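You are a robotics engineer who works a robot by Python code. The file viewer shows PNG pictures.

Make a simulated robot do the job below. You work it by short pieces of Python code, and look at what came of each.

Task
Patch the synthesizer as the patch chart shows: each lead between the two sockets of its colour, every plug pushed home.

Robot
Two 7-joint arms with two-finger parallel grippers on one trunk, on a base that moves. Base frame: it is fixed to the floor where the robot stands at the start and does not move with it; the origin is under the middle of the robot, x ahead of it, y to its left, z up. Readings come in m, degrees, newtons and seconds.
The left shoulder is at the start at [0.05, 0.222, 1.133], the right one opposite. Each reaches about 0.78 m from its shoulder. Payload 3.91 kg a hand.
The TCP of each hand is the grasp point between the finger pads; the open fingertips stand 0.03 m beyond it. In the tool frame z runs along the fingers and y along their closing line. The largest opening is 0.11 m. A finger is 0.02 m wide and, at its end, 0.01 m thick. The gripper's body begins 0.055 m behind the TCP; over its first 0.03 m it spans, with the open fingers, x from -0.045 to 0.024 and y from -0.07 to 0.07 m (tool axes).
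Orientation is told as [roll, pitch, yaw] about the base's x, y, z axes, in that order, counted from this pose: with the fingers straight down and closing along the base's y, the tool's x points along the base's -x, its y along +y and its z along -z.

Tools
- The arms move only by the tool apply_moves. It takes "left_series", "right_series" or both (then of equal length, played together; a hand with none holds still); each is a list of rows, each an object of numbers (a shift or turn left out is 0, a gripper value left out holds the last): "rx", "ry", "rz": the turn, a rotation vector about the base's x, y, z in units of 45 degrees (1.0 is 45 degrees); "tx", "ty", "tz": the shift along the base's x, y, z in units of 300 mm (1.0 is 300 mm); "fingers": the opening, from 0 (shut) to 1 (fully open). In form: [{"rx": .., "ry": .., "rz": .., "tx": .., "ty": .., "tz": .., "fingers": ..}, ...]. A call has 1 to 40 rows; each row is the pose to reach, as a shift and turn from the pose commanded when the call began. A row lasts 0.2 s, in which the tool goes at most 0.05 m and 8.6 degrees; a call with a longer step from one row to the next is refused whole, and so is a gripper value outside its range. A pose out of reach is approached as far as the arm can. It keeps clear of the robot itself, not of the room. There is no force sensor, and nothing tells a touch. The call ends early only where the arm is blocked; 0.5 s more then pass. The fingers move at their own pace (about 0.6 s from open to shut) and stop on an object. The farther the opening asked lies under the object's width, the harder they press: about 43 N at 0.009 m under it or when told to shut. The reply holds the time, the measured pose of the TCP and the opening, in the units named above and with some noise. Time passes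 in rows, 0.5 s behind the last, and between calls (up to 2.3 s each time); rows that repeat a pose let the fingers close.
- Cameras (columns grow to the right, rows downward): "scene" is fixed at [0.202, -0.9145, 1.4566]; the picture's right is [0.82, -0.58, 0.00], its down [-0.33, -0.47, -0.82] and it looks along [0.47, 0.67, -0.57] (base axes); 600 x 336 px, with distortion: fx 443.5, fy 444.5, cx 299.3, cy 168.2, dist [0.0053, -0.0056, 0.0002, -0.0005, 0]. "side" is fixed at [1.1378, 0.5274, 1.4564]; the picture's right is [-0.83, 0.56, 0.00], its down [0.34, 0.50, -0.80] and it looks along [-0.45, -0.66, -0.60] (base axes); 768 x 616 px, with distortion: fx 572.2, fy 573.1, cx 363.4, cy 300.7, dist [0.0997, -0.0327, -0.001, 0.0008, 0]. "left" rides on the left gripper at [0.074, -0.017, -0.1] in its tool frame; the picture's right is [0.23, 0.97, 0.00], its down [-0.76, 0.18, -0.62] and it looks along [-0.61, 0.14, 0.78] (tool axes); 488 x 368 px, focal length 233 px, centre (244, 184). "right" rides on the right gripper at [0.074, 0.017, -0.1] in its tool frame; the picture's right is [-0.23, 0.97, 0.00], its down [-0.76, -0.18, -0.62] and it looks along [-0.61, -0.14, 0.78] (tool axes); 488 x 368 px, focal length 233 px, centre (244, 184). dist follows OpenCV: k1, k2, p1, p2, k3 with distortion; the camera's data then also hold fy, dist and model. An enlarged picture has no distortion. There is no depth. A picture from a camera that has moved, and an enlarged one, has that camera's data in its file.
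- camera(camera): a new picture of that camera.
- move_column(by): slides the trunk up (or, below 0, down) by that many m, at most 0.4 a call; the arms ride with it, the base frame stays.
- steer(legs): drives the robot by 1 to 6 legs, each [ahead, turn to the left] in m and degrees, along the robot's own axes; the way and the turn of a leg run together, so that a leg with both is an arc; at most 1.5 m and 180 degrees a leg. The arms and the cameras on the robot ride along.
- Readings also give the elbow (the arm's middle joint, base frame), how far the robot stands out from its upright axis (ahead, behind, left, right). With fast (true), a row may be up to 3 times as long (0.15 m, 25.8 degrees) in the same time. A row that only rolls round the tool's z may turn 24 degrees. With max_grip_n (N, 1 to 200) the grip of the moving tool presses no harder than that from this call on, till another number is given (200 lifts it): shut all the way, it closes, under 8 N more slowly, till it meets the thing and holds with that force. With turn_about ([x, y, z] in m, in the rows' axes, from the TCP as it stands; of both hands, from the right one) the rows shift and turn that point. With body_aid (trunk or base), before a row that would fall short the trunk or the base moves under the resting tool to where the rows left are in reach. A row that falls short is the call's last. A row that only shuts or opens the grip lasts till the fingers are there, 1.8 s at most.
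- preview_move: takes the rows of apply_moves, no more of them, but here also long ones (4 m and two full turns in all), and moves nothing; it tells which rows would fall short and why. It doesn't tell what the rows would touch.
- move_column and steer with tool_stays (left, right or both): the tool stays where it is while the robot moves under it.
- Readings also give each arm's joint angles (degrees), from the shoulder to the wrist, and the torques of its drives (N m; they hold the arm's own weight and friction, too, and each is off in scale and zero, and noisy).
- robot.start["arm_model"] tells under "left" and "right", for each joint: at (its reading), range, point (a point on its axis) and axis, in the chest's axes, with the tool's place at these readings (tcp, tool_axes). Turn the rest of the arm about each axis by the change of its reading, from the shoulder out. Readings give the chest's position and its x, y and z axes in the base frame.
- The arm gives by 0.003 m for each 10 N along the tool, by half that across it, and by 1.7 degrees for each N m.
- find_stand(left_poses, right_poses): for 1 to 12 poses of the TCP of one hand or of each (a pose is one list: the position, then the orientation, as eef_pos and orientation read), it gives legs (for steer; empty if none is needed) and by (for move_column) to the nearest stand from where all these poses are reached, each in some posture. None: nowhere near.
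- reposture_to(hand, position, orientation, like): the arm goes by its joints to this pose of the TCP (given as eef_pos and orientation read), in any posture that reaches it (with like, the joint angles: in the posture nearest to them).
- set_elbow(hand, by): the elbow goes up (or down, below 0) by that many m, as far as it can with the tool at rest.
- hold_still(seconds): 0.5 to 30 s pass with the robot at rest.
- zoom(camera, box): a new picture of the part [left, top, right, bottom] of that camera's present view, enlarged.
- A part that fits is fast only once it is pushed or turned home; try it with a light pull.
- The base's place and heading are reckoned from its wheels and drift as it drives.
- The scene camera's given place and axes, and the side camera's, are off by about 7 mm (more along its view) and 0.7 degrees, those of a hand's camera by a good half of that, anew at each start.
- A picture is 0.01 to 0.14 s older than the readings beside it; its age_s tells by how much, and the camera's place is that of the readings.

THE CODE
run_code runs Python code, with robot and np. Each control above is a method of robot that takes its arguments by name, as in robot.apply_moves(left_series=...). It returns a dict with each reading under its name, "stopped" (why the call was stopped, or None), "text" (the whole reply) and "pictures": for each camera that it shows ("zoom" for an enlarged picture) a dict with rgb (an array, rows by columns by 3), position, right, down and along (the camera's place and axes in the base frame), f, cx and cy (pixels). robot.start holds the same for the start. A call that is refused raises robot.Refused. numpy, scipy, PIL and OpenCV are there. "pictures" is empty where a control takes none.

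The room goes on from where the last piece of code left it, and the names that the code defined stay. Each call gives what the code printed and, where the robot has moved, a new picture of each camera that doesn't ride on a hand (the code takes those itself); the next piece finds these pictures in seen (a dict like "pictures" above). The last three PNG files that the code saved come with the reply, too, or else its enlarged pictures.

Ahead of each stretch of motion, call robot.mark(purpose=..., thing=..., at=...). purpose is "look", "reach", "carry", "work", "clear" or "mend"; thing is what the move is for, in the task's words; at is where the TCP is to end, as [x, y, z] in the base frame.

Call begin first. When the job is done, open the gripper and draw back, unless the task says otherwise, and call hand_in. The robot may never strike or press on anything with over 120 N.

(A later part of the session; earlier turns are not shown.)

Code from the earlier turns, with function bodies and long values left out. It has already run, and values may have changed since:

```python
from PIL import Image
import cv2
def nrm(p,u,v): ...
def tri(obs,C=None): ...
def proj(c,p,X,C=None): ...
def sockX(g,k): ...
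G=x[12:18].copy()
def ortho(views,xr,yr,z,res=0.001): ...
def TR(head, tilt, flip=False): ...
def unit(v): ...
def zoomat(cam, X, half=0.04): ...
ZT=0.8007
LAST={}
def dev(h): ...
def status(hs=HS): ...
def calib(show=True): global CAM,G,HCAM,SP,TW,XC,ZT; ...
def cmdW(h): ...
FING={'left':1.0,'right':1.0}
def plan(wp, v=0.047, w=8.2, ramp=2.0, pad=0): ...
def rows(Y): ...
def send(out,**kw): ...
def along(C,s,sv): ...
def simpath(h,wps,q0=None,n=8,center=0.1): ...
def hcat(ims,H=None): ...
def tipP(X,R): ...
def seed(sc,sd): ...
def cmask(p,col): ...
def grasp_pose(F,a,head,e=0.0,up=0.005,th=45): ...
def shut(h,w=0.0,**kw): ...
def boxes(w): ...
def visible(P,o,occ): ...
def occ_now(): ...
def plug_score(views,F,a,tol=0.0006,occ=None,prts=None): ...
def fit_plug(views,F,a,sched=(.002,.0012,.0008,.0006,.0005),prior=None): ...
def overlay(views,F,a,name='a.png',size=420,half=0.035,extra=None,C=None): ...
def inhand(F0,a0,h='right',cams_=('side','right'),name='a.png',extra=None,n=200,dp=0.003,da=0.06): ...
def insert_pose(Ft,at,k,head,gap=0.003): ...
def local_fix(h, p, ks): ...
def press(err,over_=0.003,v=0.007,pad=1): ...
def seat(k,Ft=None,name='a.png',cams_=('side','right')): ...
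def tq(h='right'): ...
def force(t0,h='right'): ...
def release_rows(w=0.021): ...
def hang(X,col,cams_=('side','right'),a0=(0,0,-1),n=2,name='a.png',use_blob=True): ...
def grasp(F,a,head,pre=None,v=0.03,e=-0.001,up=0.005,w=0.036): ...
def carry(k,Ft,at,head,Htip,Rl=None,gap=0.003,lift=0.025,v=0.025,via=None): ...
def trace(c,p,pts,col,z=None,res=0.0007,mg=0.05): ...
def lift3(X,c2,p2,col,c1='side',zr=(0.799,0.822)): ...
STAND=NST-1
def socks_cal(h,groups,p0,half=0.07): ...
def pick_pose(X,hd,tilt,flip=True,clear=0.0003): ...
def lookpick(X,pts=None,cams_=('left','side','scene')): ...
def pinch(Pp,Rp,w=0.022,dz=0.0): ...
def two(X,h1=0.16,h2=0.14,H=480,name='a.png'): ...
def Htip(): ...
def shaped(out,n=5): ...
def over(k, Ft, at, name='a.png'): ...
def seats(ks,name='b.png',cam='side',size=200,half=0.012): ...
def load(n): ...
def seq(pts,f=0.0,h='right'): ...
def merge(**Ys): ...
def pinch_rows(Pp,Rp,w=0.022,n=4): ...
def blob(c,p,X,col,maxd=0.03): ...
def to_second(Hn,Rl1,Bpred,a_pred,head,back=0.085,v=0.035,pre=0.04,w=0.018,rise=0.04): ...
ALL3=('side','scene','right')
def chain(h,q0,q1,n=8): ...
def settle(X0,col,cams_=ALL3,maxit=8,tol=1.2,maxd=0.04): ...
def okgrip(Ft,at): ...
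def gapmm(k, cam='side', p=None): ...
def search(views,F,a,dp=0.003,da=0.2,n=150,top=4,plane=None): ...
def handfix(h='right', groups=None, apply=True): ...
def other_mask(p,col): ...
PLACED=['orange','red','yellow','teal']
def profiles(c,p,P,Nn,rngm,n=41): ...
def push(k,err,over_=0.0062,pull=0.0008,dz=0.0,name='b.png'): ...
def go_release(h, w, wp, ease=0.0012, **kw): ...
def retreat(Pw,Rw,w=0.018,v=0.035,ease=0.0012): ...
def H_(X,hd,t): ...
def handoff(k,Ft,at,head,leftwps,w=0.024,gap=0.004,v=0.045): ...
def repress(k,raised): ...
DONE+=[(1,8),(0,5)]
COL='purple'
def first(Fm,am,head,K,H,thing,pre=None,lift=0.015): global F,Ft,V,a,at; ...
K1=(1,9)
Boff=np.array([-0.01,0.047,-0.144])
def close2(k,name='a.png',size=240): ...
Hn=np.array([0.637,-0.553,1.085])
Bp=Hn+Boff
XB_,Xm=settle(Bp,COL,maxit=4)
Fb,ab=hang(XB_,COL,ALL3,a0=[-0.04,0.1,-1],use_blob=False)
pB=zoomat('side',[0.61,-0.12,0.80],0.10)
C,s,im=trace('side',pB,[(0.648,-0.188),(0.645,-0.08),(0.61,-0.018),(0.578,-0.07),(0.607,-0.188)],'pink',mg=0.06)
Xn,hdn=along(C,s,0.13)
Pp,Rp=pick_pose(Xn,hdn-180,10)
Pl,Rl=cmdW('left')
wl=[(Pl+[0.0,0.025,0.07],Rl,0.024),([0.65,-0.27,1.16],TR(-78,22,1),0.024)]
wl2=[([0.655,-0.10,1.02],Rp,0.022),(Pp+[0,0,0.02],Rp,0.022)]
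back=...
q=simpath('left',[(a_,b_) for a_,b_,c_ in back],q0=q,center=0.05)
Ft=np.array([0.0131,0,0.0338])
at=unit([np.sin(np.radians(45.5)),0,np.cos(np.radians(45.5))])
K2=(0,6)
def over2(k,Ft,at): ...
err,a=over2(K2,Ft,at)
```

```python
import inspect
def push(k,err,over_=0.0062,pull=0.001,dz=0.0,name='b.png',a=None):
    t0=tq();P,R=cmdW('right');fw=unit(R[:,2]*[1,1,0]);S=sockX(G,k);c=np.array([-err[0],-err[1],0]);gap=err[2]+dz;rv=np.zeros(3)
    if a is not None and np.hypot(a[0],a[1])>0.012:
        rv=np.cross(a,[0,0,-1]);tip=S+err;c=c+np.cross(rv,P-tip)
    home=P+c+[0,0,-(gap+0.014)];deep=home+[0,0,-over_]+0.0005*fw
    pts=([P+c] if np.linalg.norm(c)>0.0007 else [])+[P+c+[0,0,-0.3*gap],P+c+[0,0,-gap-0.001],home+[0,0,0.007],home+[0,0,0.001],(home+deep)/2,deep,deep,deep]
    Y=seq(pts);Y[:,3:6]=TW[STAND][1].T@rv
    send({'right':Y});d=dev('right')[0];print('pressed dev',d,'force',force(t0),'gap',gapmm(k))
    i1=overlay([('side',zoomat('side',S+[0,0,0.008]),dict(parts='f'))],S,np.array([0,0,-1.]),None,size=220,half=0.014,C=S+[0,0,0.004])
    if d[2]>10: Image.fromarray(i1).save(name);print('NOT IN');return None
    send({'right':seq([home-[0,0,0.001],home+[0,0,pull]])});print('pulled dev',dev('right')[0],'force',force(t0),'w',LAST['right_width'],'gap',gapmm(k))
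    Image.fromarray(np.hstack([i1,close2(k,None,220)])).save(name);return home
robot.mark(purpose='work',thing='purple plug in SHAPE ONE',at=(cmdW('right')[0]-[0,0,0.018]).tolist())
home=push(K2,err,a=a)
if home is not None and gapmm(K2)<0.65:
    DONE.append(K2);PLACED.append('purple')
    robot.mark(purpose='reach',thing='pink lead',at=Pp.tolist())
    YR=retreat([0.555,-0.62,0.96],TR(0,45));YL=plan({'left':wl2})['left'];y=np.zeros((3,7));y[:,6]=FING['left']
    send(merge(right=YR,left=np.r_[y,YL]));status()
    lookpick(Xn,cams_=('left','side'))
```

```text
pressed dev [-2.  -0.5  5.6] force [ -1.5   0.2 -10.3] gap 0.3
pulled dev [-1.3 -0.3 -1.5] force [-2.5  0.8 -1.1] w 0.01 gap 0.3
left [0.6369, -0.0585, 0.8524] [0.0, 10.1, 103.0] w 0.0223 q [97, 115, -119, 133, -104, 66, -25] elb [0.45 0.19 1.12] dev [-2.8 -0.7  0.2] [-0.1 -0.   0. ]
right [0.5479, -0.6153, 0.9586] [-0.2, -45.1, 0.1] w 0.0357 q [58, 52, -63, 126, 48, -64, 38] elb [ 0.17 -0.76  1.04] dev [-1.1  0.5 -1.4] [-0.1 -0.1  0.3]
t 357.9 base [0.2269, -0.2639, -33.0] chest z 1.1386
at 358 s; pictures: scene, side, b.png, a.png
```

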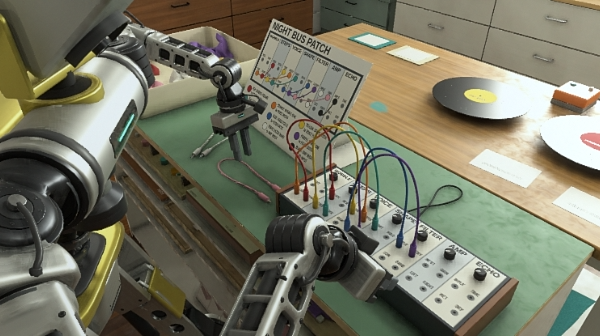

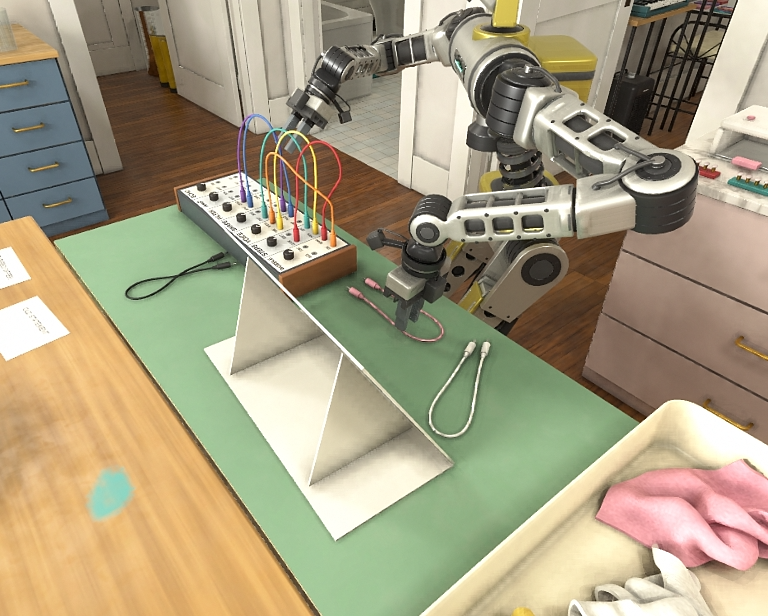

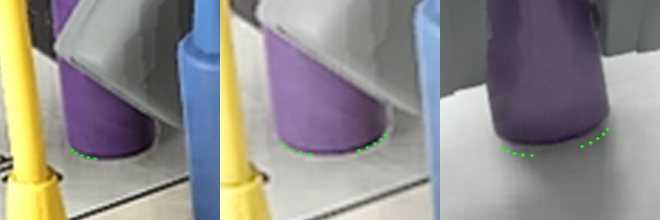

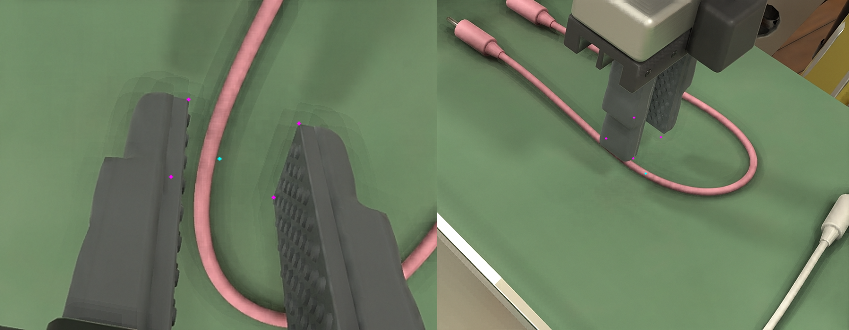

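```python
COL='pink';print('gaps',[gapmm(k) for k in DONE])
pinch(Pp+[0.0025,0,0],Rp,dz=-0.0004)
assert 0.0015<LAST['left_width']<0.005
back=[H_([0.65,-0.10,0.93],-80,8),H_([0.652,-0.14,1.03],-78,12),H_([0.64,-0.17,1.11],-76,18),H_([0.59,-0.28,1.165],-72,25)]
fin=[H_([0.575,-0.44,1.17],-70,24),H_([0.595,-0.53,1.165],-70,20),H_([0.63,-0.565,1.16],-70,18)]
q=simpath('left',[(a_,b_) for a_,b_,c_ in back+fin],center=0.05)
robot.mark(purpose='carry',thing='pink lead',at=fin[-1][0].tolist())
out=shaped(plan({'left':back+fin},v=0.034,ramp=3))
Y=out['left'];ext=Y[-1].copy();ext[:3]+=[0.05,-0.06,0]
pv=robot.preview_move(left_series=rows(np.r_[Y[::2],Y[-1:],[ext]]));print(len(Y),pv['text'])
if q[0]>60 and 'every row' in pv['text']:
    send(out);status();handfix()
    pa=two(Htip()+[0,0,-0.17],0.12,0.11,400)
```

```text
gaps [0.2, 0.4, 0.3, 0.3, 0.3, 0.3, 0.4, 0.4, 0.3, 0.4, 0.5, 0.3]
left [0.6417, -0.0577, 0.8316] [0.0, 10.1, 103.0] w 0.0025 q [96, 113, -122, 130, -105, 62, -24] elb [0.46 0.18 1.12] dev [-0.5  0.2 -0.2] [-0.1 -0.   0. ]
t 359.5 base [0.2269, -0.2639, -33.0] chest z 1.135
   [ 0.649 -0.096  0.958] [89, 108, -87, 136, -85, 84, -19] margin 8 err 0.0 elbow [0.49 0.18 1.14]
   [ 0.651 -0.134  1.057] [91, 98, -65, 132, -70, 97, -7] margin 8 err 0.0 elbow [0.53 0.16 1.14]
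   [ 0.638 -0.162  1.137] [97, 87, -52, 128, -61, 105, 5] margin 10 err 0.0 elbow [0.57 0.13 1.15]
   [ 0.586 -0.269  1.19 ] [114, 63, -60, 127, -61, 100, 35] margin 10 err 0.0 elbow [0.64 0.04 1.21]
   [ 0.571 -0.429  1.196] [122, 33, -78, 109, -71, 90, 45] margin 16 err 0.0 elbow [ 0.65 -0.1   1.28]
   [ 0.592 -0.521  1.191] [122, 16, -87, 85, -71, 87, 35] margin 26 err 0.0 elbow [ 0.63 -0.19  1.29]
   [ 0.627 -0.557  1.187] [121, 9, -91, 69, -70, 88, 26] margin 27 err 0.0 elbow [ 0.62 -0.22  1.29]
30 every row is in reach
left [0.6213, -0.5532, 1.1859] [-0.1, 18.2, 109.5] w 0.0028 q [119, 9, -88, 71, -73, 89, 27] elb [ 0.62 -0.22  1.28] dev [-0.1 -0.2 -0.7] [-0.2 -0.2 -0.1]
right [0.5475, -0.617, 0.9583] [-0.2, -45.1, 0.1] w 0.0357 q [58, 52, -63, 126, 48, -64, 38] elb [ 0.17 -0.76  1.04] dev [-1.5 -1.2 -1.7] [-0.1 -0.1  0.3]
t 365.9 base [0.2269, -0.2639, -33.0] chest z 1.1388
sockets 12 hand shift mm [-0.1  0.6 -0.8] turn deg [-0.24 -0.02  0.04] rms 0.44
at 369 s; pictures: scene, side, a.png
```

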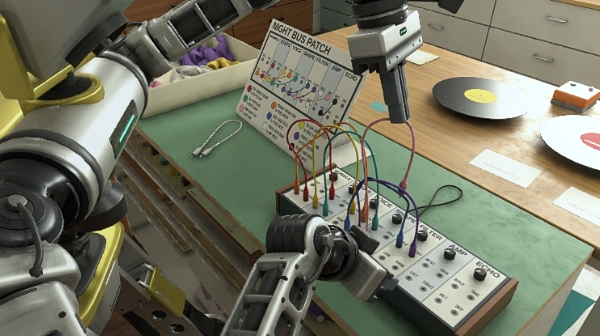

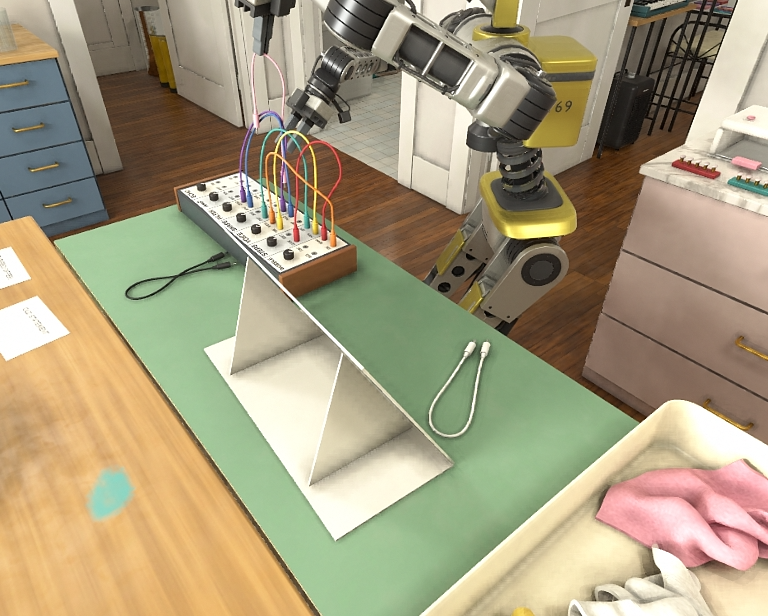

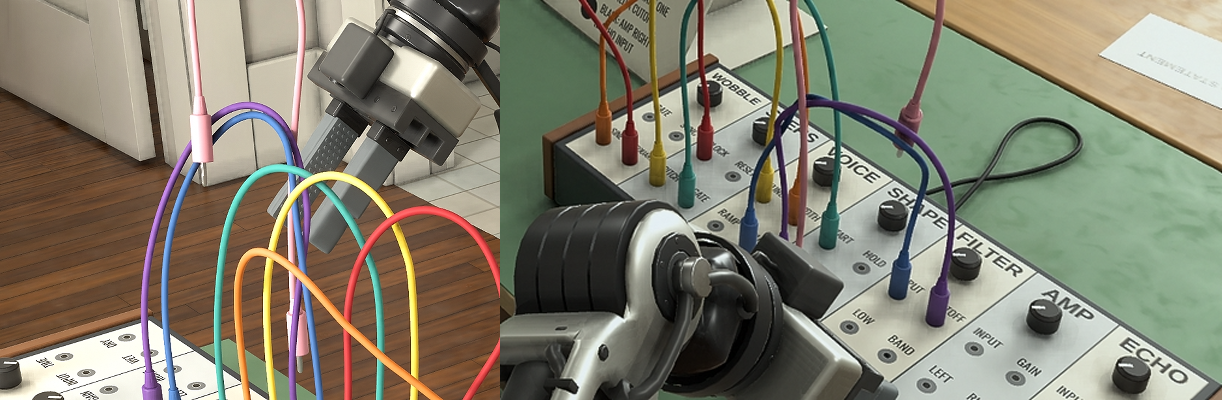

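```python
a_,b_=pa;k1=614/400;k2=332/400
def T2(u1,v1,u2,v2): X,e=tri([('side',nrm(a_,u1*k1,v1*k1)),('scene',nrm(b_,(u2-500)*k2,v2*k2))]);return X.round(3),round(e*1000,1)
print('B',T2(202,140,908,125),'H',Htip().round(3))
pr=robot.camera(camera='right')['pictures']['right'];pl=zoomat('left',Htip()+[0,0,-0.15],0.13)
def curve3(col,p1,p2,c1='side',c2='scene',box=((0.55,0.75),(-0.66,-0.42),(0.9,1.12)),res=0.002,p3=None):
    g=np.stack(np.meshgrid(*[np.arange(a,b,res) for a,b in box],indexing='ij'),-1).reshape(-1,3);ok=np.ones(len(g),bool)
    for c,p in((c1,p1),(c2,p2))+((p3,) if p3 else ()):
        m=cv2.morphologyEx(cmask(p,col).astype(np.uint8),cv2.MORPH_OPEN,np.ones((2,2)));u=proj(c,p,g).astype(int);i=(u[:,0]>=0)&(u[:,1]>=0)&(u[:,0]<m.shape[1])&(u[:,1]<m.shape[0]);h=np.zeros(len(g),bool);h[i]=m[u[i,1],u[i,0]]>0;ok&=h
    return g[ok]
for col in('purple','blue'):
    g=curve3(col,a_,b_)
    for z in(0.94,0.98,1.01,1.03,1.05):
        q=g[np.abs(g[:,2]-z)<0.002];print(col,z,np.unique((q[:,:2]/0.01).round().astype(int),axis=0).tolist())
Image.fromarray(hcat([pr['rgb'][::-1,::-1],pl['rgb']],400)).save('a.png')
```

```text
B (array([ 0.657, -0.565,  1.031]), np.float64(0.1)) H [ 0.63  -0.565  1.16 ]
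purple 0.94 [[64, -50], [64, -49], [65, -49], [65, -48], [70, -58], [74, -47], [74, -46], [75, -48], [75, -47], [75, -46]]
purple 0.98 [[62, -51], [63, -51], [63, -50], [68, -59], [68, -58], [69, -58], [69, -57], [70, -57], [70, -56], [70, -55], [71, -55], [71, -54]]
purple 1.01 [[58, -66], [59, -66], [59, -65], [62, -50], [63, -50], [64, -62], [64, -61], [65, -61], [65, -60], [66, -59], [67, -59], [67, -58], [67, -57]]
purple 1.03 [[62, -52]]
purple 1.05 []
blue 0.94 [[64, -47], [65, -47], [70, -55], [73, -47], [73, -46], [74, -46]]
blue 0.98 [[68, -57], [68, -56], [69, -56], [69, -55], [69, -54], [70, -54]]
blue 1.01 [[58, -64], [58, -63], [59, -64], [59, -63], [66, -58], [66, -57]]
blue 1.03 [[64, -57]]
blue 1.05 []
at 371 s; pictures: a.png
```

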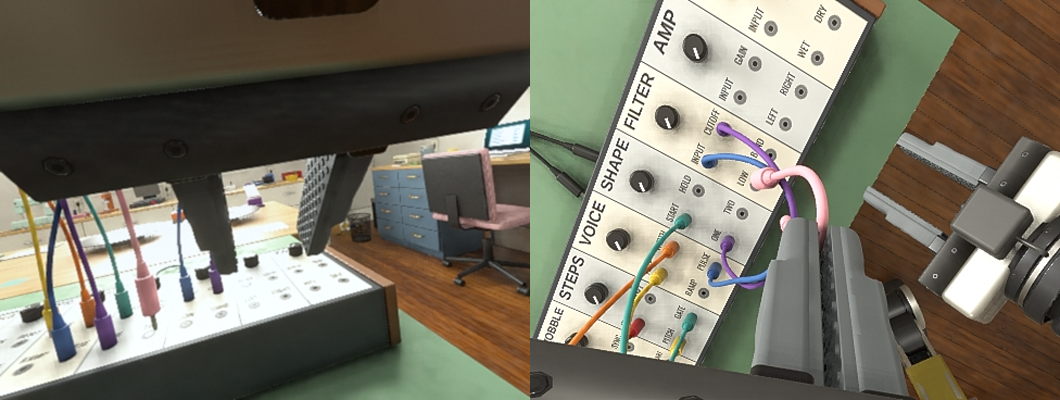

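```python
wp=[H_([0.632,-0.562,1.215],-70,18),H_([0.628,-0.585,1.245],-70,20),H_([0.62,-0.612,1.225],-70,20),H_([0.62,-0.615,1.17],-70,20)]
simpath('left',[(a_,b_) for a_,b_,c_ in wp],center=0.05)
Rw=TR(-4,45);Pw=np.array([0.538,-0.585,0.962])
robot.mark(purpose='mend',thing='pink lead',at=wp[-1][0].tolist())
YL=shaped(plan({'left':wp},v=0.025,ramp=2))['left'];YR=plan({'right':[(Pw,Rw,0.038)]},v=0.015)['right']
send(merge(left=YL,right=YR));status();handfix()
XA,Xm=settle(Htip()+[-0.008,0.035,-0.225],COL,maxit=10)
FA,aA=hang(XA,COL,ALL3,use_blob=False)
print('gaps',[gapmm(k) for k in DONE[-4:]])
```

```text
[ 0.629 -0.554  1.242] [126, 6, -89, 60, -67, 94, 21] margin 21 err 0.0 elbow [ 0.6  -0.23  1.31]
   [ 0.625 -0.576  1.271] [129, -1, -91, 47, -65, 95, 16] margin 20 err 0.0 elbow [ 0.57 -0.25  1.32]
   [ 0.617 -0.603  1.251] [127, -6, -92, 43, -65, 93, 16] margin 17 err 0.0 elbow [ 0.56 -0.28  1.31]
   [ 0.617 -0.606  1.196] [122, -1, -93, 56, -68, 85, 22] margin 18 err 0.0 elbow [ 0.59 -0.26  1.3 ]
left [0.6124, -0.6021, 1.1966] [0.1, 19.8, 109.6] w 0.0028 q [119, -1, -88, 56, -74, 89, 23] elb [ 0.59 -0.27  1.28] dev [1.6 0.  0.3] [ 0.2  0.2 -0.1]
right [0.5317, -0.5817, 0.9614] [-0.3, -45.1, -4.2] w 0.0371 q [57, 49, -64, 133, 40, -74, 49] elb [ 0.18 -0.75  1.03] dev [-0.5 -1.  -0.6] [-0.2 -0.1 -0.1]
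t 374.1 base [0.2269, -0.2639, -33.0] chest z 1.1388
sockets 10 hand shift mm [ 0.1 -1.1 -0.2] turn deg [-0.15 -0.05 -0.01] rms 0.28
rounds 6 ['scene', 'right'] sd [1.5, 1.2] last [ 0.614  -0.5901  0.9201] miss 0.1 mean [ 0.6115 -0.5905  0.9202] miss 0.2
plug [ 0.6141 -0.5899  0.907 ] tilt x 1.3 y 0.7 score 21.4
gaps [0.3, 0.4, 0.5, 0.3]
at 383 s; pictures: scene, side, a.png
```

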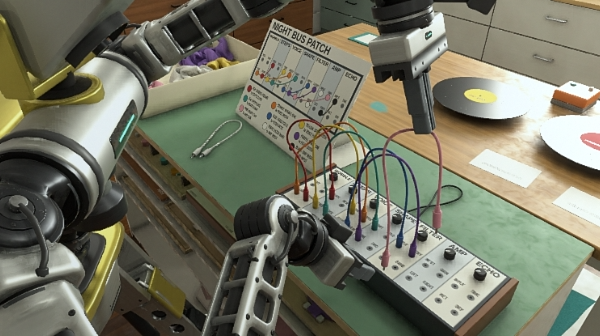

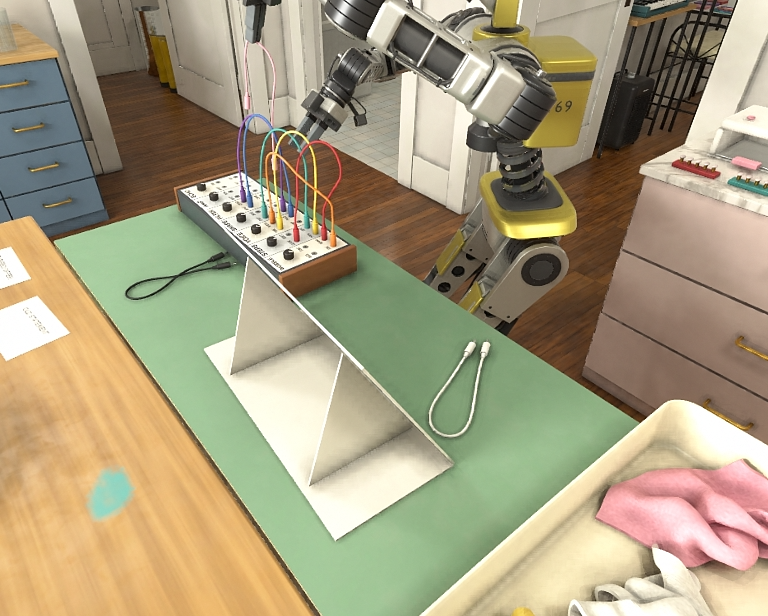

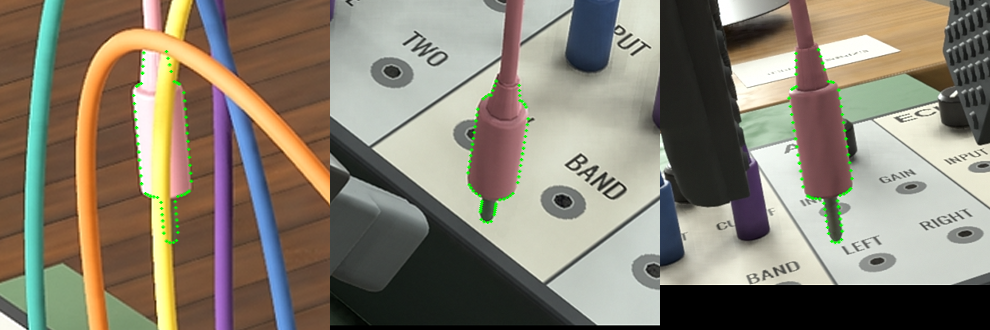

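```python
Boff=seed((437,219),(247,101))-Htip();print('B',Boff.round(3))
Fm=np.array([0.6115,-0.5905,0.907]);am=unit([0.005,0.008,-1]);K1=(0,7)
ok=first(Fm,am,2,K1,None,None,pre=0.03);print(ok)
if ok:
    at=unit([np.sin(np.radians(45)),0,np.cos(np.radians(45))])*0.5+at*0.5;at=unit(at)
    Pi,Ri=insert_pose(Ft,at,K1,4,0.004);Pl,Rl=cmdW('left')
    robot.mark(purpose='carry',thing='pink plug to SHAPE TWO',at=Pi.tolist())
    carry(K1,Ft,at,4,[0.628,-0.587,1.10],gap=0.004,lift=0.008,v=0.022,via=(Pi+[-0.026,-0.012,0.018],tipP([0.624,-0.595,1.125],Rl)))
    err,a=over2(K1,Ft,at)
```

```text
B [ 0.012 -0.038 -0.127]
right [0.5912, -0.5868, 0.9387] [1.0, -45.2, 1.0] w 0.0105 q [58, 42, -65, 118, 44, -64, 38] elb [ 0.21 -0.74  1.02] dev [ 0.   0.5 -1.3] [0.3 0.1 0. ]
t 385.1 base [0.2269, -0.2639, -33.0] chest z 1.1388
sockets 10 hand shift mm [ 0.4  1.2 -0.7] turn deg [ 0.16  0.06 -0.08] rms 0.31
plug [ 0.6104 -0.5893  0.907 ] tilt x 0.1 y 0.6 score 19.5 in tool [13.7 -0.  32. ] ay -0.000 pitch 45.2
finger above face 4.2 mm, axis ahead -1.4 mm
True
left [0.6185, -0.5741, 1.1253] [0.1, 19.7, 109.5] w 0.0028 q [114, 9, -92, 75, -77, 80, 30] elb [ 0.63 -0.23  1.26] dev [-0.5  0.1 -1. ] [ 0.3  0.2 -0.2]
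right [0.6359, -0.5137, 0.9116] [0.3, -44.9, 3.6] w 0.0104 q [58, 26, -71, 110, 35, -67, 42] elb [ 0.28 -0.7   1.  ] dev [-0.6  0.7  0.9] [0.2 0.2 0.1]
t 387.1 base [0.2269, -0.2639, -33.0] chest z 1.1387
sockets 8 hand shift mm [-0.3  1.   1.5] turn deg [ 0.05  0.06 -0.02] rms 0.3
plug [ 0.6541 -0.5162  0.88  ] tilt x -0.2 y 0.0 score 19.8 in tool [13.9  0.  31.6] ay -0.000 pitch 45.2
fit err [-0.82  1.03  5.59]
hand shift [ 0.13  0.   -0.04] tip - socket mm [-0.69  1.03  5.56] sockets [(0, 7), (0, 8)] score 17.2 res 0.3
at 390 s; pictures: scene, side, c.png, a.png
```

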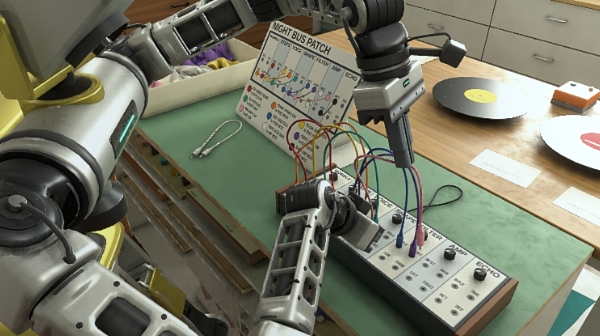

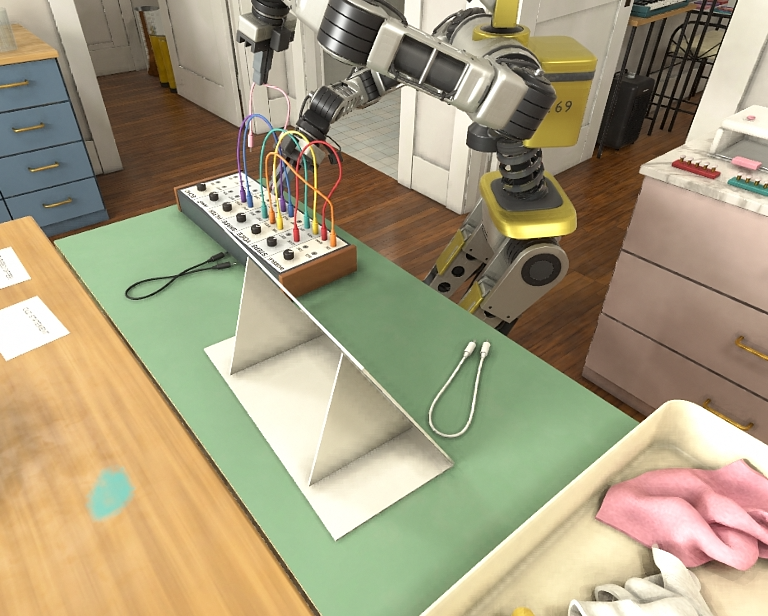

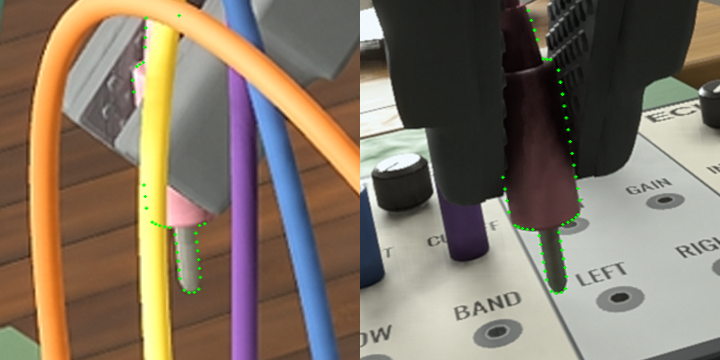

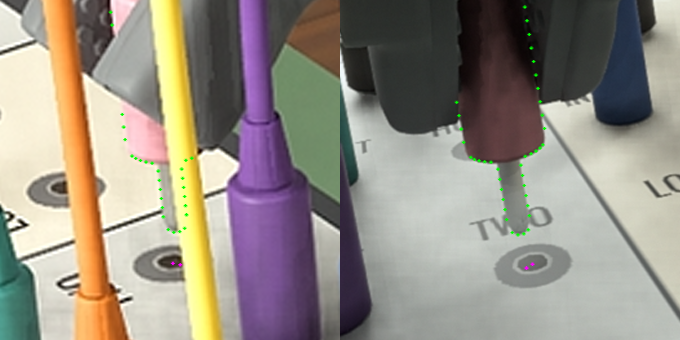

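```python
robot.mark(purpose='work',thing='pink plug in SHAPE TWO',at=(cmdW('right')[0]-[0,0,0.019]).tolist())
home=push(K1,err,a=a,pull=0.0012)
```

```text
pressed dev [-1.3  0.   5.6] force [  3.2  -0.9 -10.2] gap 0.2
pulled dev [-0.5  0.1 -1.7] force [ 1.6 -0.8 -1.1] w 0.0104 gap 0.2
at 393 s; pictures: scene, side, b.png
```

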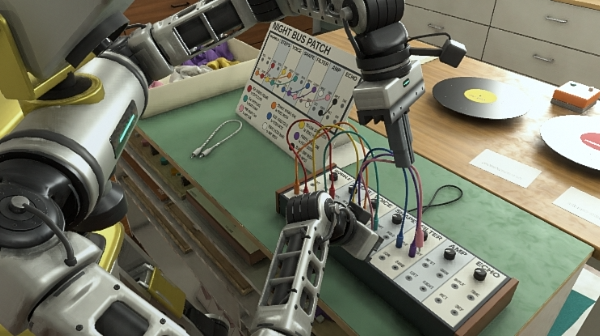

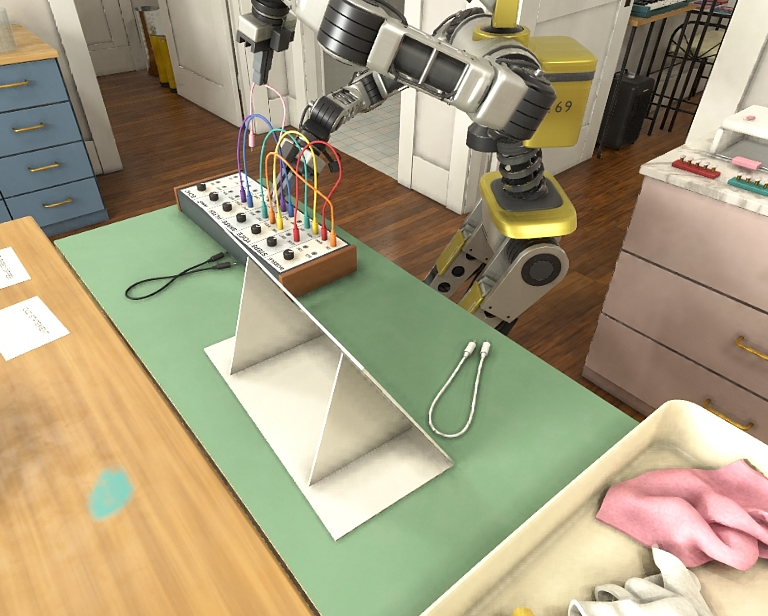

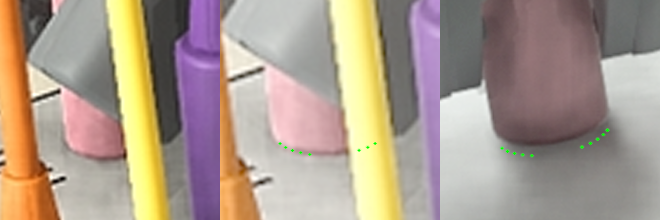

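```python
Hn=Htip();Bp=Hn+Boff
to_second(Hn,None,Bp,[0.02,-0.08,-1],0,back=0.075,rise=0.035,pre=0.045)
DONE.append(K1);print('gap',gapmm(K1));handfix()
XB_,Xm=settle(Bp,COL,maxit=5);Fb,ab=hang(XB_,COL,ALL3,a0=[0.02,-0.08,-1],use_blob=False)
```

```text
left [0.6191, -0.5731, 1.1263] [0.1, 19.7, 109.6] w 0.0028 q [114, 9, -92, 75, -77, 80, 30] elb [ 0.63 -0.23  1.26] dev [ 0.1  1.1 -0. ] [ 0.3  0.2 -0.1]
right [0.574, -0.6206, 0.9915] [-6.8, -45.7, 4.6] w 0.0353 q [63, 47, -62, 122, 48, -70, 35] elb [ 0.2  -0.76  1.05] dev [-0.3 -1.  -1. ] [-0.2  0.2  0.1]
t 395.2 base [0.2269, -0.2639, -33.0] chest z 1.1387
gap 0.2
sockets 11 hand shift mm [ 0.3 -0.5 -0.6] turn deg [-0.21  0.06  0.05] rms 0.37
rounds 3 ['scene', 'right'] sd [0.0, 0.0] last [ 0.6462 -0.6224  0.9707] miss 0.8 mean [ 0.6461 -0.6225  0.9707] miss 0.8
plug [ 0.6478 -0.6232  0.9587] tilt x 4.8 y -6.5 score 23.5
at 395 s; pictures: scene, side, a.png
```

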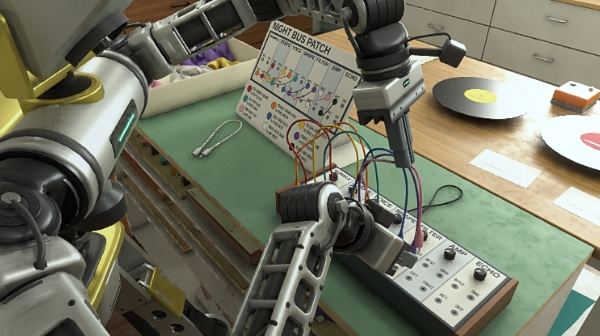

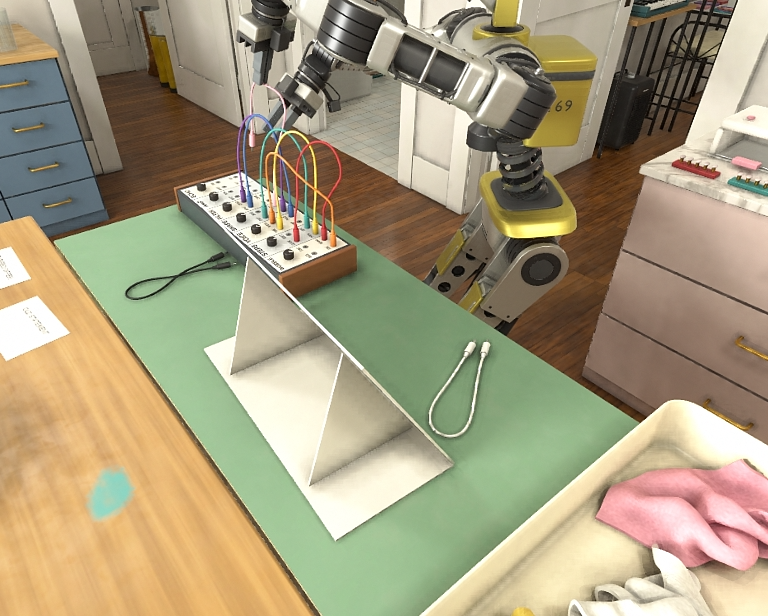

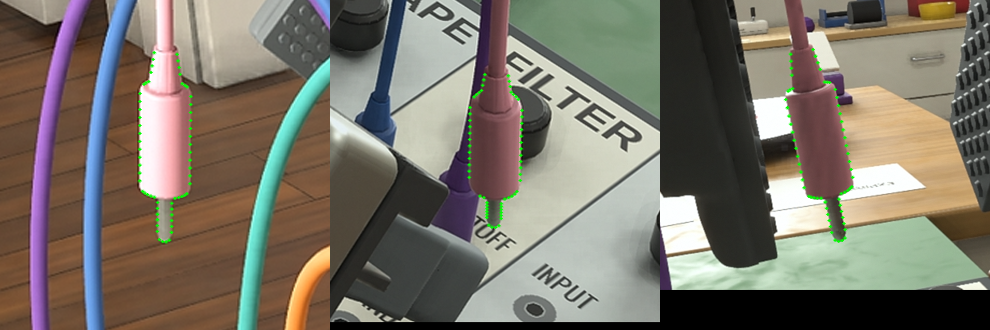

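```python
import inspect
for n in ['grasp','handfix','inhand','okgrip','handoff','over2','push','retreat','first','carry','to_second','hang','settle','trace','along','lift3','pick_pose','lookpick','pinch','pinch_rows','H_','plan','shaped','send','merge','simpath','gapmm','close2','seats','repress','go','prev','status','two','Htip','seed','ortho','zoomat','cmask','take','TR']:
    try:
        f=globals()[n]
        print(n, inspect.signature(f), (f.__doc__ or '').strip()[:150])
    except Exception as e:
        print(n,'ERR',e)
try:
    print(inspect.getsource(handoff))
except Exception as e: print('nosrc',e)
print(Fb,ab,COL,PLACED,DONE)
status()
```

```text
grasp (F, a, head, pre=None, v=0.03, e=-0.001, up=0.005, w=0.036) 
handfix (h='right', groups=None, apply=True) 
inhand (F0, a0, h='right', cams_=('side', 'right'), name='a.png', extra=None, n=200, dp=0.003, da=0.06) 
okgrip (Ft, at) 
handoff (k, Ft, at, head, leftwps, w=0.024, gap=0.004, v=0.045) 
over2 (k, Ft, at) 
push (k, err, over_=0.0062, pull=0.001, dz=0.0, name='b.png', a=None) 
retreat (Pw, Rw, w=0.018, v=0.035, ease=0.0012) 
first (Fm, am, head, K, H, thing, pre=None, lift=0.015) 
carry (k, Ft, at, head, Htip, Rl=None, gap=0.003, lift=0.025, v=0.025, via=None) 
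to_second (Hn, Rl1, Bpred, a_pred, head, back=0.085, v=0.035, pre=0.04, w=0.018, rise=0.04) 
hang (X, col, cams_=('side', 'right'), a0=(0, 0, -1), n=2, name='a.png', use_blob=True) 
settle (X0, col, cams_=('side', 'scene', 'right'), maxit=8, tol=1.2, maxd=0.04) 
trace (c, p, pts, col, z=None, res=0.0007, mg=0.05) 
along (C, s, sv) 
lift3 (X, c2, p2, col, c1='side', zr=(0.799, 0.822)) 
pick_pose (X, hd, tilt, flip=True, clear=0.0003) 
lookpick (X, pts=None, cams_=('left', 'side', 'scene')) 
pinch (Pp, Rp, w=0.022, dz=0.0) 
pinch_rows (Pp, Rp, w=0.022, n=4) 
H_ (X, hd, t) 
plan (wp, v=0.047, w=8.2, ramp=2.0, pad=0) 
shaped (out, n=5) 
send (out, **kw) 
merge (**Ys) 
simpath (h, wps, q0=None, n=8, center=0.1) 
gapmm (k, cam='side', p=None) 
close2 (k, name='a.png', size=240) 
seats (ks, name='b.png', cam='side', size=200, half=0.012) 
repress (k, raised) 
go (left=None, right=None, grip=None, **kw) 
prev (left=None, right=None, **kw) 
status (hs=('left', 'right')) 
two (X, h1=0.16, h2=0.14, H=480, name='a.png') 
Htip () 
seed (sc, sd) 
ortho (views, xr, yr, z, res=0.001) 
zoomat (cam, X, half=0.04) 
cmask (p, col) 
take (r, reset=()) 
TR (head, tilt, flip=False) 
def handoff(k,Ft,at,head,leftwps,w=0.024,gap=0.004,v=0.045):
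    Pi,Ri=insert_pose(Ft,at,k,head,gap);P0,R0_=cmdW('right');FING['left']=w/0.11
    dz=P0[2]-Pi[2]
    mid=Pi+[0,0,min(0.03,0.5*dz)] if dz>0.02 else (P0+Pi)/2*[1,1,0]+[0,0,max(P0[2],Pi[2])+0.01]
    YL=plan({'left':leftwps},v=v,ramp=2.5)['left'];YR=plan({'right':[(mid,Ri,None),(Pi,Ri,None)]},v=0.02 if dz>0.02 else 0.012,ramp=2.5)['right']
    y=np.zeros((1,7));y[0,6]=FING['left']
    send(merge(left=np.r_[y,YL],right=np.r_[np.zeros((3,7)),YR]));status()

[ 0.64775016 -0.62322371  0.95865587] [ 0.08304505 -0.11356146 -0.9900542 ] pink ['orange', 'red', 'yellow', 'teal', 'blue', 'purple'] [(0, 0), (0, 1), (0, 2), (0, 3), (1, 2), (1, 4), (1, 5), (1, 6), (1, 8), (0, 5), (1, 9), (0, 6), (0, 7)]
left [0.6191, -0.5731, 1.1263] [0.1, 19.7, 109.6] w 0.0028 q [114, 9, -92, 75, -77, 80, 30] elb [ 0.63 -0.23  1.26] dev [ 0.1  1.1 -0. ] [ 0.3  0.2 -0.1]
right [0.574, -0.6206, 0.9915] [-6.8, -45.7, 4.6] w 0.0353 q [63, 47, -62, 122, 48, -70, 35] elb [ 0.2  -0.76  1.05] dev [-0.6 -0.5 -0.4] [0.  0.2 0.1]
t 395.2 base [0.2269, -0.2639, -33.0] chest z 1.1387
at 395 s; pictures: none, as the robot has not moved
```

```python
a=robot.camera(camera='side')['pictures']['side'];b=robot.camera(camera='scene')['pictures']['scene']
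Image.fromarray(np.asarray(a['rgb'],np.uint8)).save('a.png');Image.fromarray(np.asarray(b['rgb'],np.uint8)).resize((1200,672)).save('b.png')
```

```text
at 395 s; pictures: a.png, b.png
```

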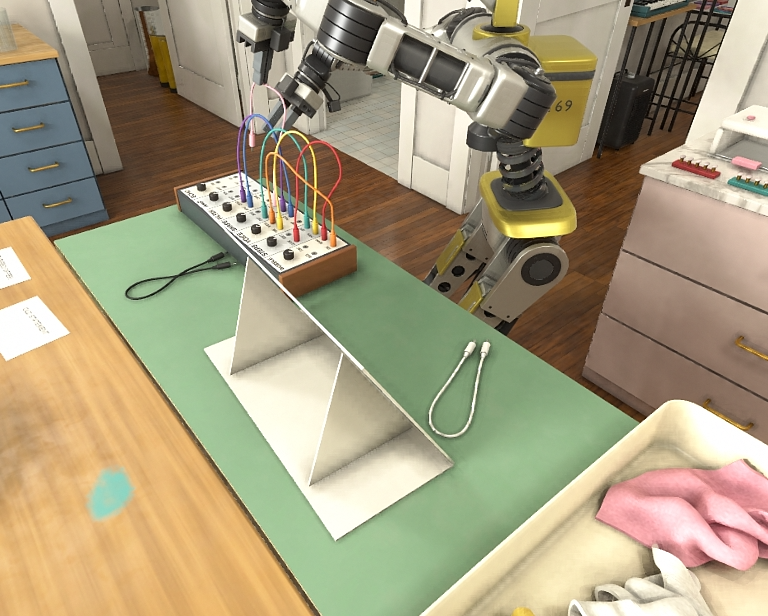

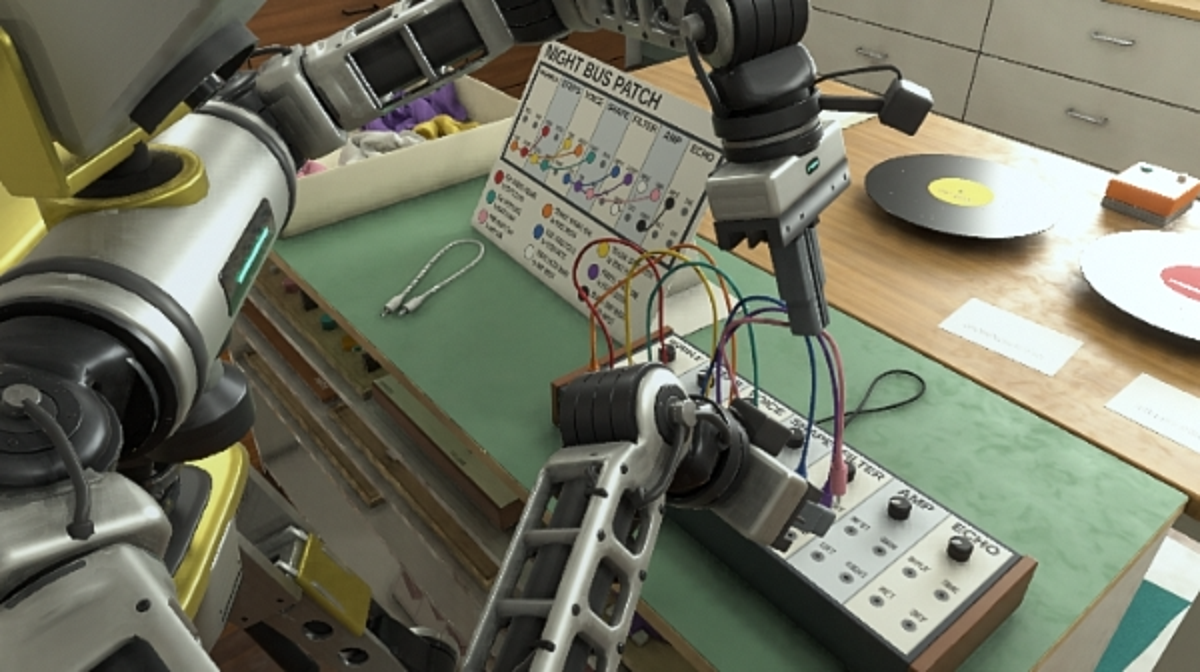

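```python
K=(1,11)
robot.mark(purpose='reach',thing='second plug of the pink lead',at=grasp_pose(Fb,ab,0)[0].tolist())
grasp(Fb,ab,0,v=0.025,e=0.0);handfix()
F,a,Ft,at,V=inhand(Fb,ab,dp=0.004,n=260);print(okgrip(Ft,at))
ps=zoomat('side',np.array([0.65,0.08,ZT]),0.14)
Image.fromarray(ortho([('side',ps)],(0.5,0.8),(-0.05,0.25),ZT+0.002,res=0.0005)).save('b.png')
```

```text
right [0.6236, -0.6168, 0.9897] [-9.7, -49.2, 6.7] w 0.0104 q [65, 39, -65, 114, 42, -67, 35] elb [ 0.24 -0.75  1.04] dev [-1.1 -1.1 -0.5] [0.2 0.2 0.2]
t 397.1 base [0.2269, -0.2639, -33.0] chest z 1.1369
sockets 4 hand shift mm [-0.5  0.5  0.4] turn deg [-0.   -0.    0.01] rms 0.2
plug [ 0.6476 -0.6232  0.9584] tilt x 4.3 y -6.5 score 22.1 in tool [13.5  0.1 33.6] ay 0.000 pitch 45.5
finger above face 5.2 mm, axis ahead -0.1 mm
True
at 397 s; pictures: scene, side, a.png, b.png
```

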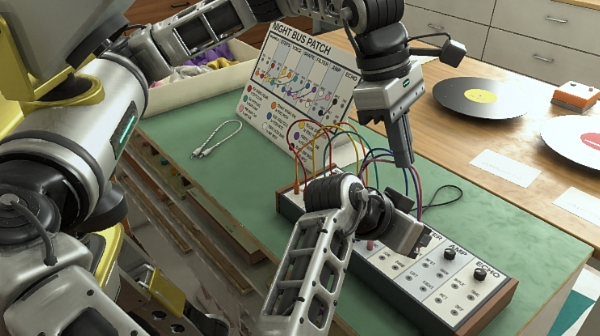

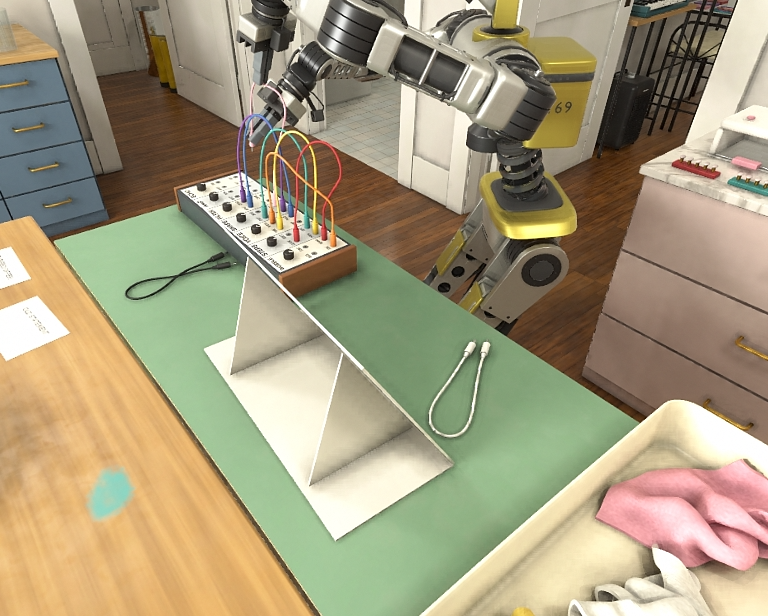

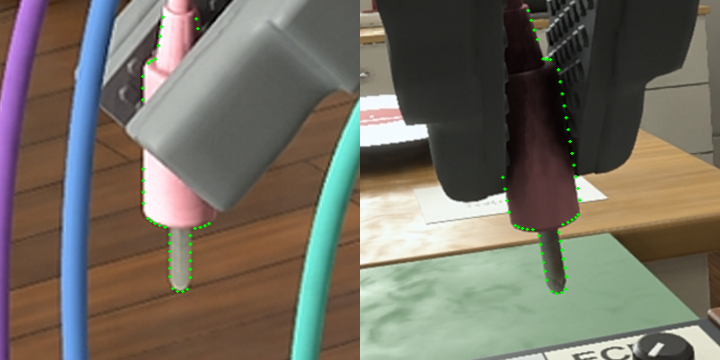

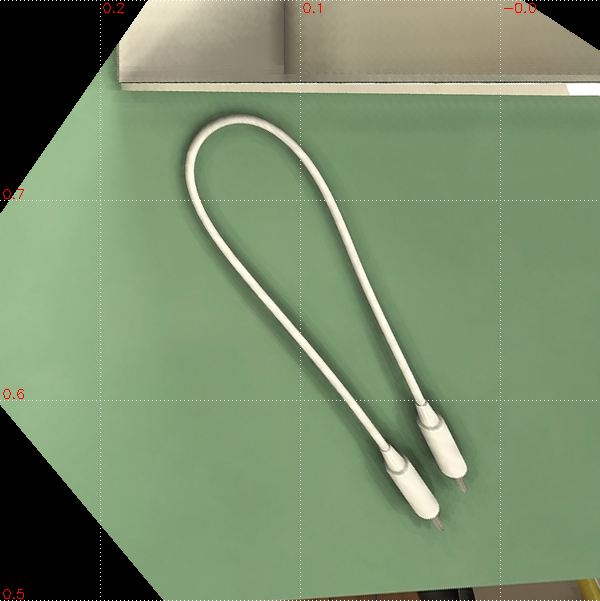

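```python
pc=zoomat('scene',np.array([0.65,0.08,ZT]),0.14)
C,s,im=trace('side',ps,[(0.598,0.039),(0.70,0.087),(0.74,0.125),(0.70,0.153),(0.576,0.057)],'white')
print(s[-1])
Image.fromarray(im).resize((im.shape[1]*2,im.shape[0]*2)).save('a.png')
for sv in (0.115,0.125,0.13,s[-1]-0.13,s[-1]-0.125):
    X,hd=along(C,s,sv);print(round(sv,3),X.round(4),round(hd,1),lift3(X,'scene',pc,'white'))
Xw,hdw=along(C,s,0.125)
for tilt in (25,35):
    Pp,Rp=pick_pose(Xw,hdw,tilt)
    print('tilt',tilt)
    wl=[H_((0.625,-0.575,1.17),-68,22),H_((0.62,-0.35,1.19),-50,25),H_((0.64,-0.08,1.10),-10,tilt),(Pp+[-0.01,0,0.06],Rp,0),(Pp,Rp,0)]
    q=simpath('left',[(P,R) for P,R,_ in wl],center=0.05)
    print(' back')
    simpath('left',[(P,R) for P,R,_ in [H_((0.66,0.06,1.0),10,tilt),H_((0.60,-0.05,1.15),-30,tilt),H_((0.55,-0.25,1.17),-60,30),H_((0.55,-0.55,1.17),-70,25)]],q0=q,center=0.05)
```

```text
0.383026381338322
0.115 [0.7042 0.0875 0.8027] 27.4 [0.70433093 0.0875913  0.80287778]
0.125 [0.7129 0.0923 0.8027] 32.2 [0.71531516 0.09476306 0.80635   ]
0.13 [0.7171 0.0951 0.8027] 35.3 [0.72135262 0.09949692 0.80931892]
0.253 [0.6783 0.1395 0.8027] -144.3 [0.67924746 0.14029291 0.804     ]
0.258 [0.6743 0.1365 0.8027] -142.9 [0.67560092 0.13760979 0.8045    ]
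tilt 25
   [ 0.621 -0.565  1.196] [121, 9, -90, 72, -73, 85, 30] margin 30 err 0.0 elbow [ 0.62 -0.22  1.29]
   [ 0.612 -0.341  1.215] [135, 48, -87, 115, -67, 93, 54] margin 22 err 0.0 elbow [ 0.63 -0.01  1.29]
   [ 0.628 -0.078  1.125] [128, 102, -73, 142, -74, 115, 62] margin 0 err 0.0132 elbow [0.52 0.16 1.12]
   [0.7   0.09  0.892] [92, 127, -107, 127, -125, 70, 73] margin 0 err 0.0057 elbow [0.39 0.19 1.13]
   [0.71  0.09  0.832] [77, 117, -111, 121, -132, 54, 87] margin 17 err 0.0 elbow [0.44 0.19 1.16]
 back
   [0.648 0.058 1.025] [73, 145, -70, 139, -90, 67, 43] margin 2 err 0.0 elbow [0.31 0.17 1.21]
   [ 0.59  -0.044  1.175] [79, 130, -27, 133, -52, 97, 21] margin 2 err 0.0 elbow [0.37 0.19 1.19]
   [ 0.543 -0.238  1.194] [28, 126, 27, 138, -37, 69, 26] margin 5 err 0.0 elbow [0.46 0.13 1.31]
   [ 0.546 -0.539  1.195] [-49, 147, 86, 96, -67, 75, 45] margin 0 err 0.1523 elbow [ 0.63 -0.09  1.31]
tilt 35
   [ 0.621 -0.565  1.196] [121, 9, -90, 72, -73, 85, 30] margin 30 err 0.0 elbow [ 0.62 -0.22  1.29]
   [ 0.612 -0.341  1.215] [135, 48, -87, 115, -67, 93, 54] margin 22 err 0.0 elbow [ 0.63 -0.01  1.29]
   [ 0.624 -0.077  1.123] [131, 107, -73, 144, -79, 114, 59] margin 0 err 0.0312 elbow [0.5  0.17 1.09]
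   [0.695 0.087 0.891] [97, 131, -115, 133, -142, 69, 80] margin 0 err 0.0596 elbow [0.37 0.19 1.11]
   [0.705 0.087 0.831] [83, 119, -121, 126, -152, 57, 100] margin 11 err 0.0 elbow [0.43 0.19 1.14]
 back
   [0.644 0.057 1.023] [77, 147, -75, 144, -102, 59, 46] margin 0 err 0.0198 elbow [0.29 0.17 1.2 ]
   [ 0.586 -0.042  1.173] [95, 130, -34, 138, -55, 96, 21] margin 0 err 0.0152 elbow [0.36 0.19 1.14]
   [ 0.543 -0.238  1.194] [27, 125, 29, 138, -38, 70, 27] margin 3 err 0.0 elbow [0.46 0.13 1.3 ]
   [ 0.546 -0.539  1.195] [-49, 147, 86, 96, -67, 75, 45] margin 0 err 0.1523 elbow [ 0.63 -0.09  1.31]
at 397 s; pictures: a.png
```

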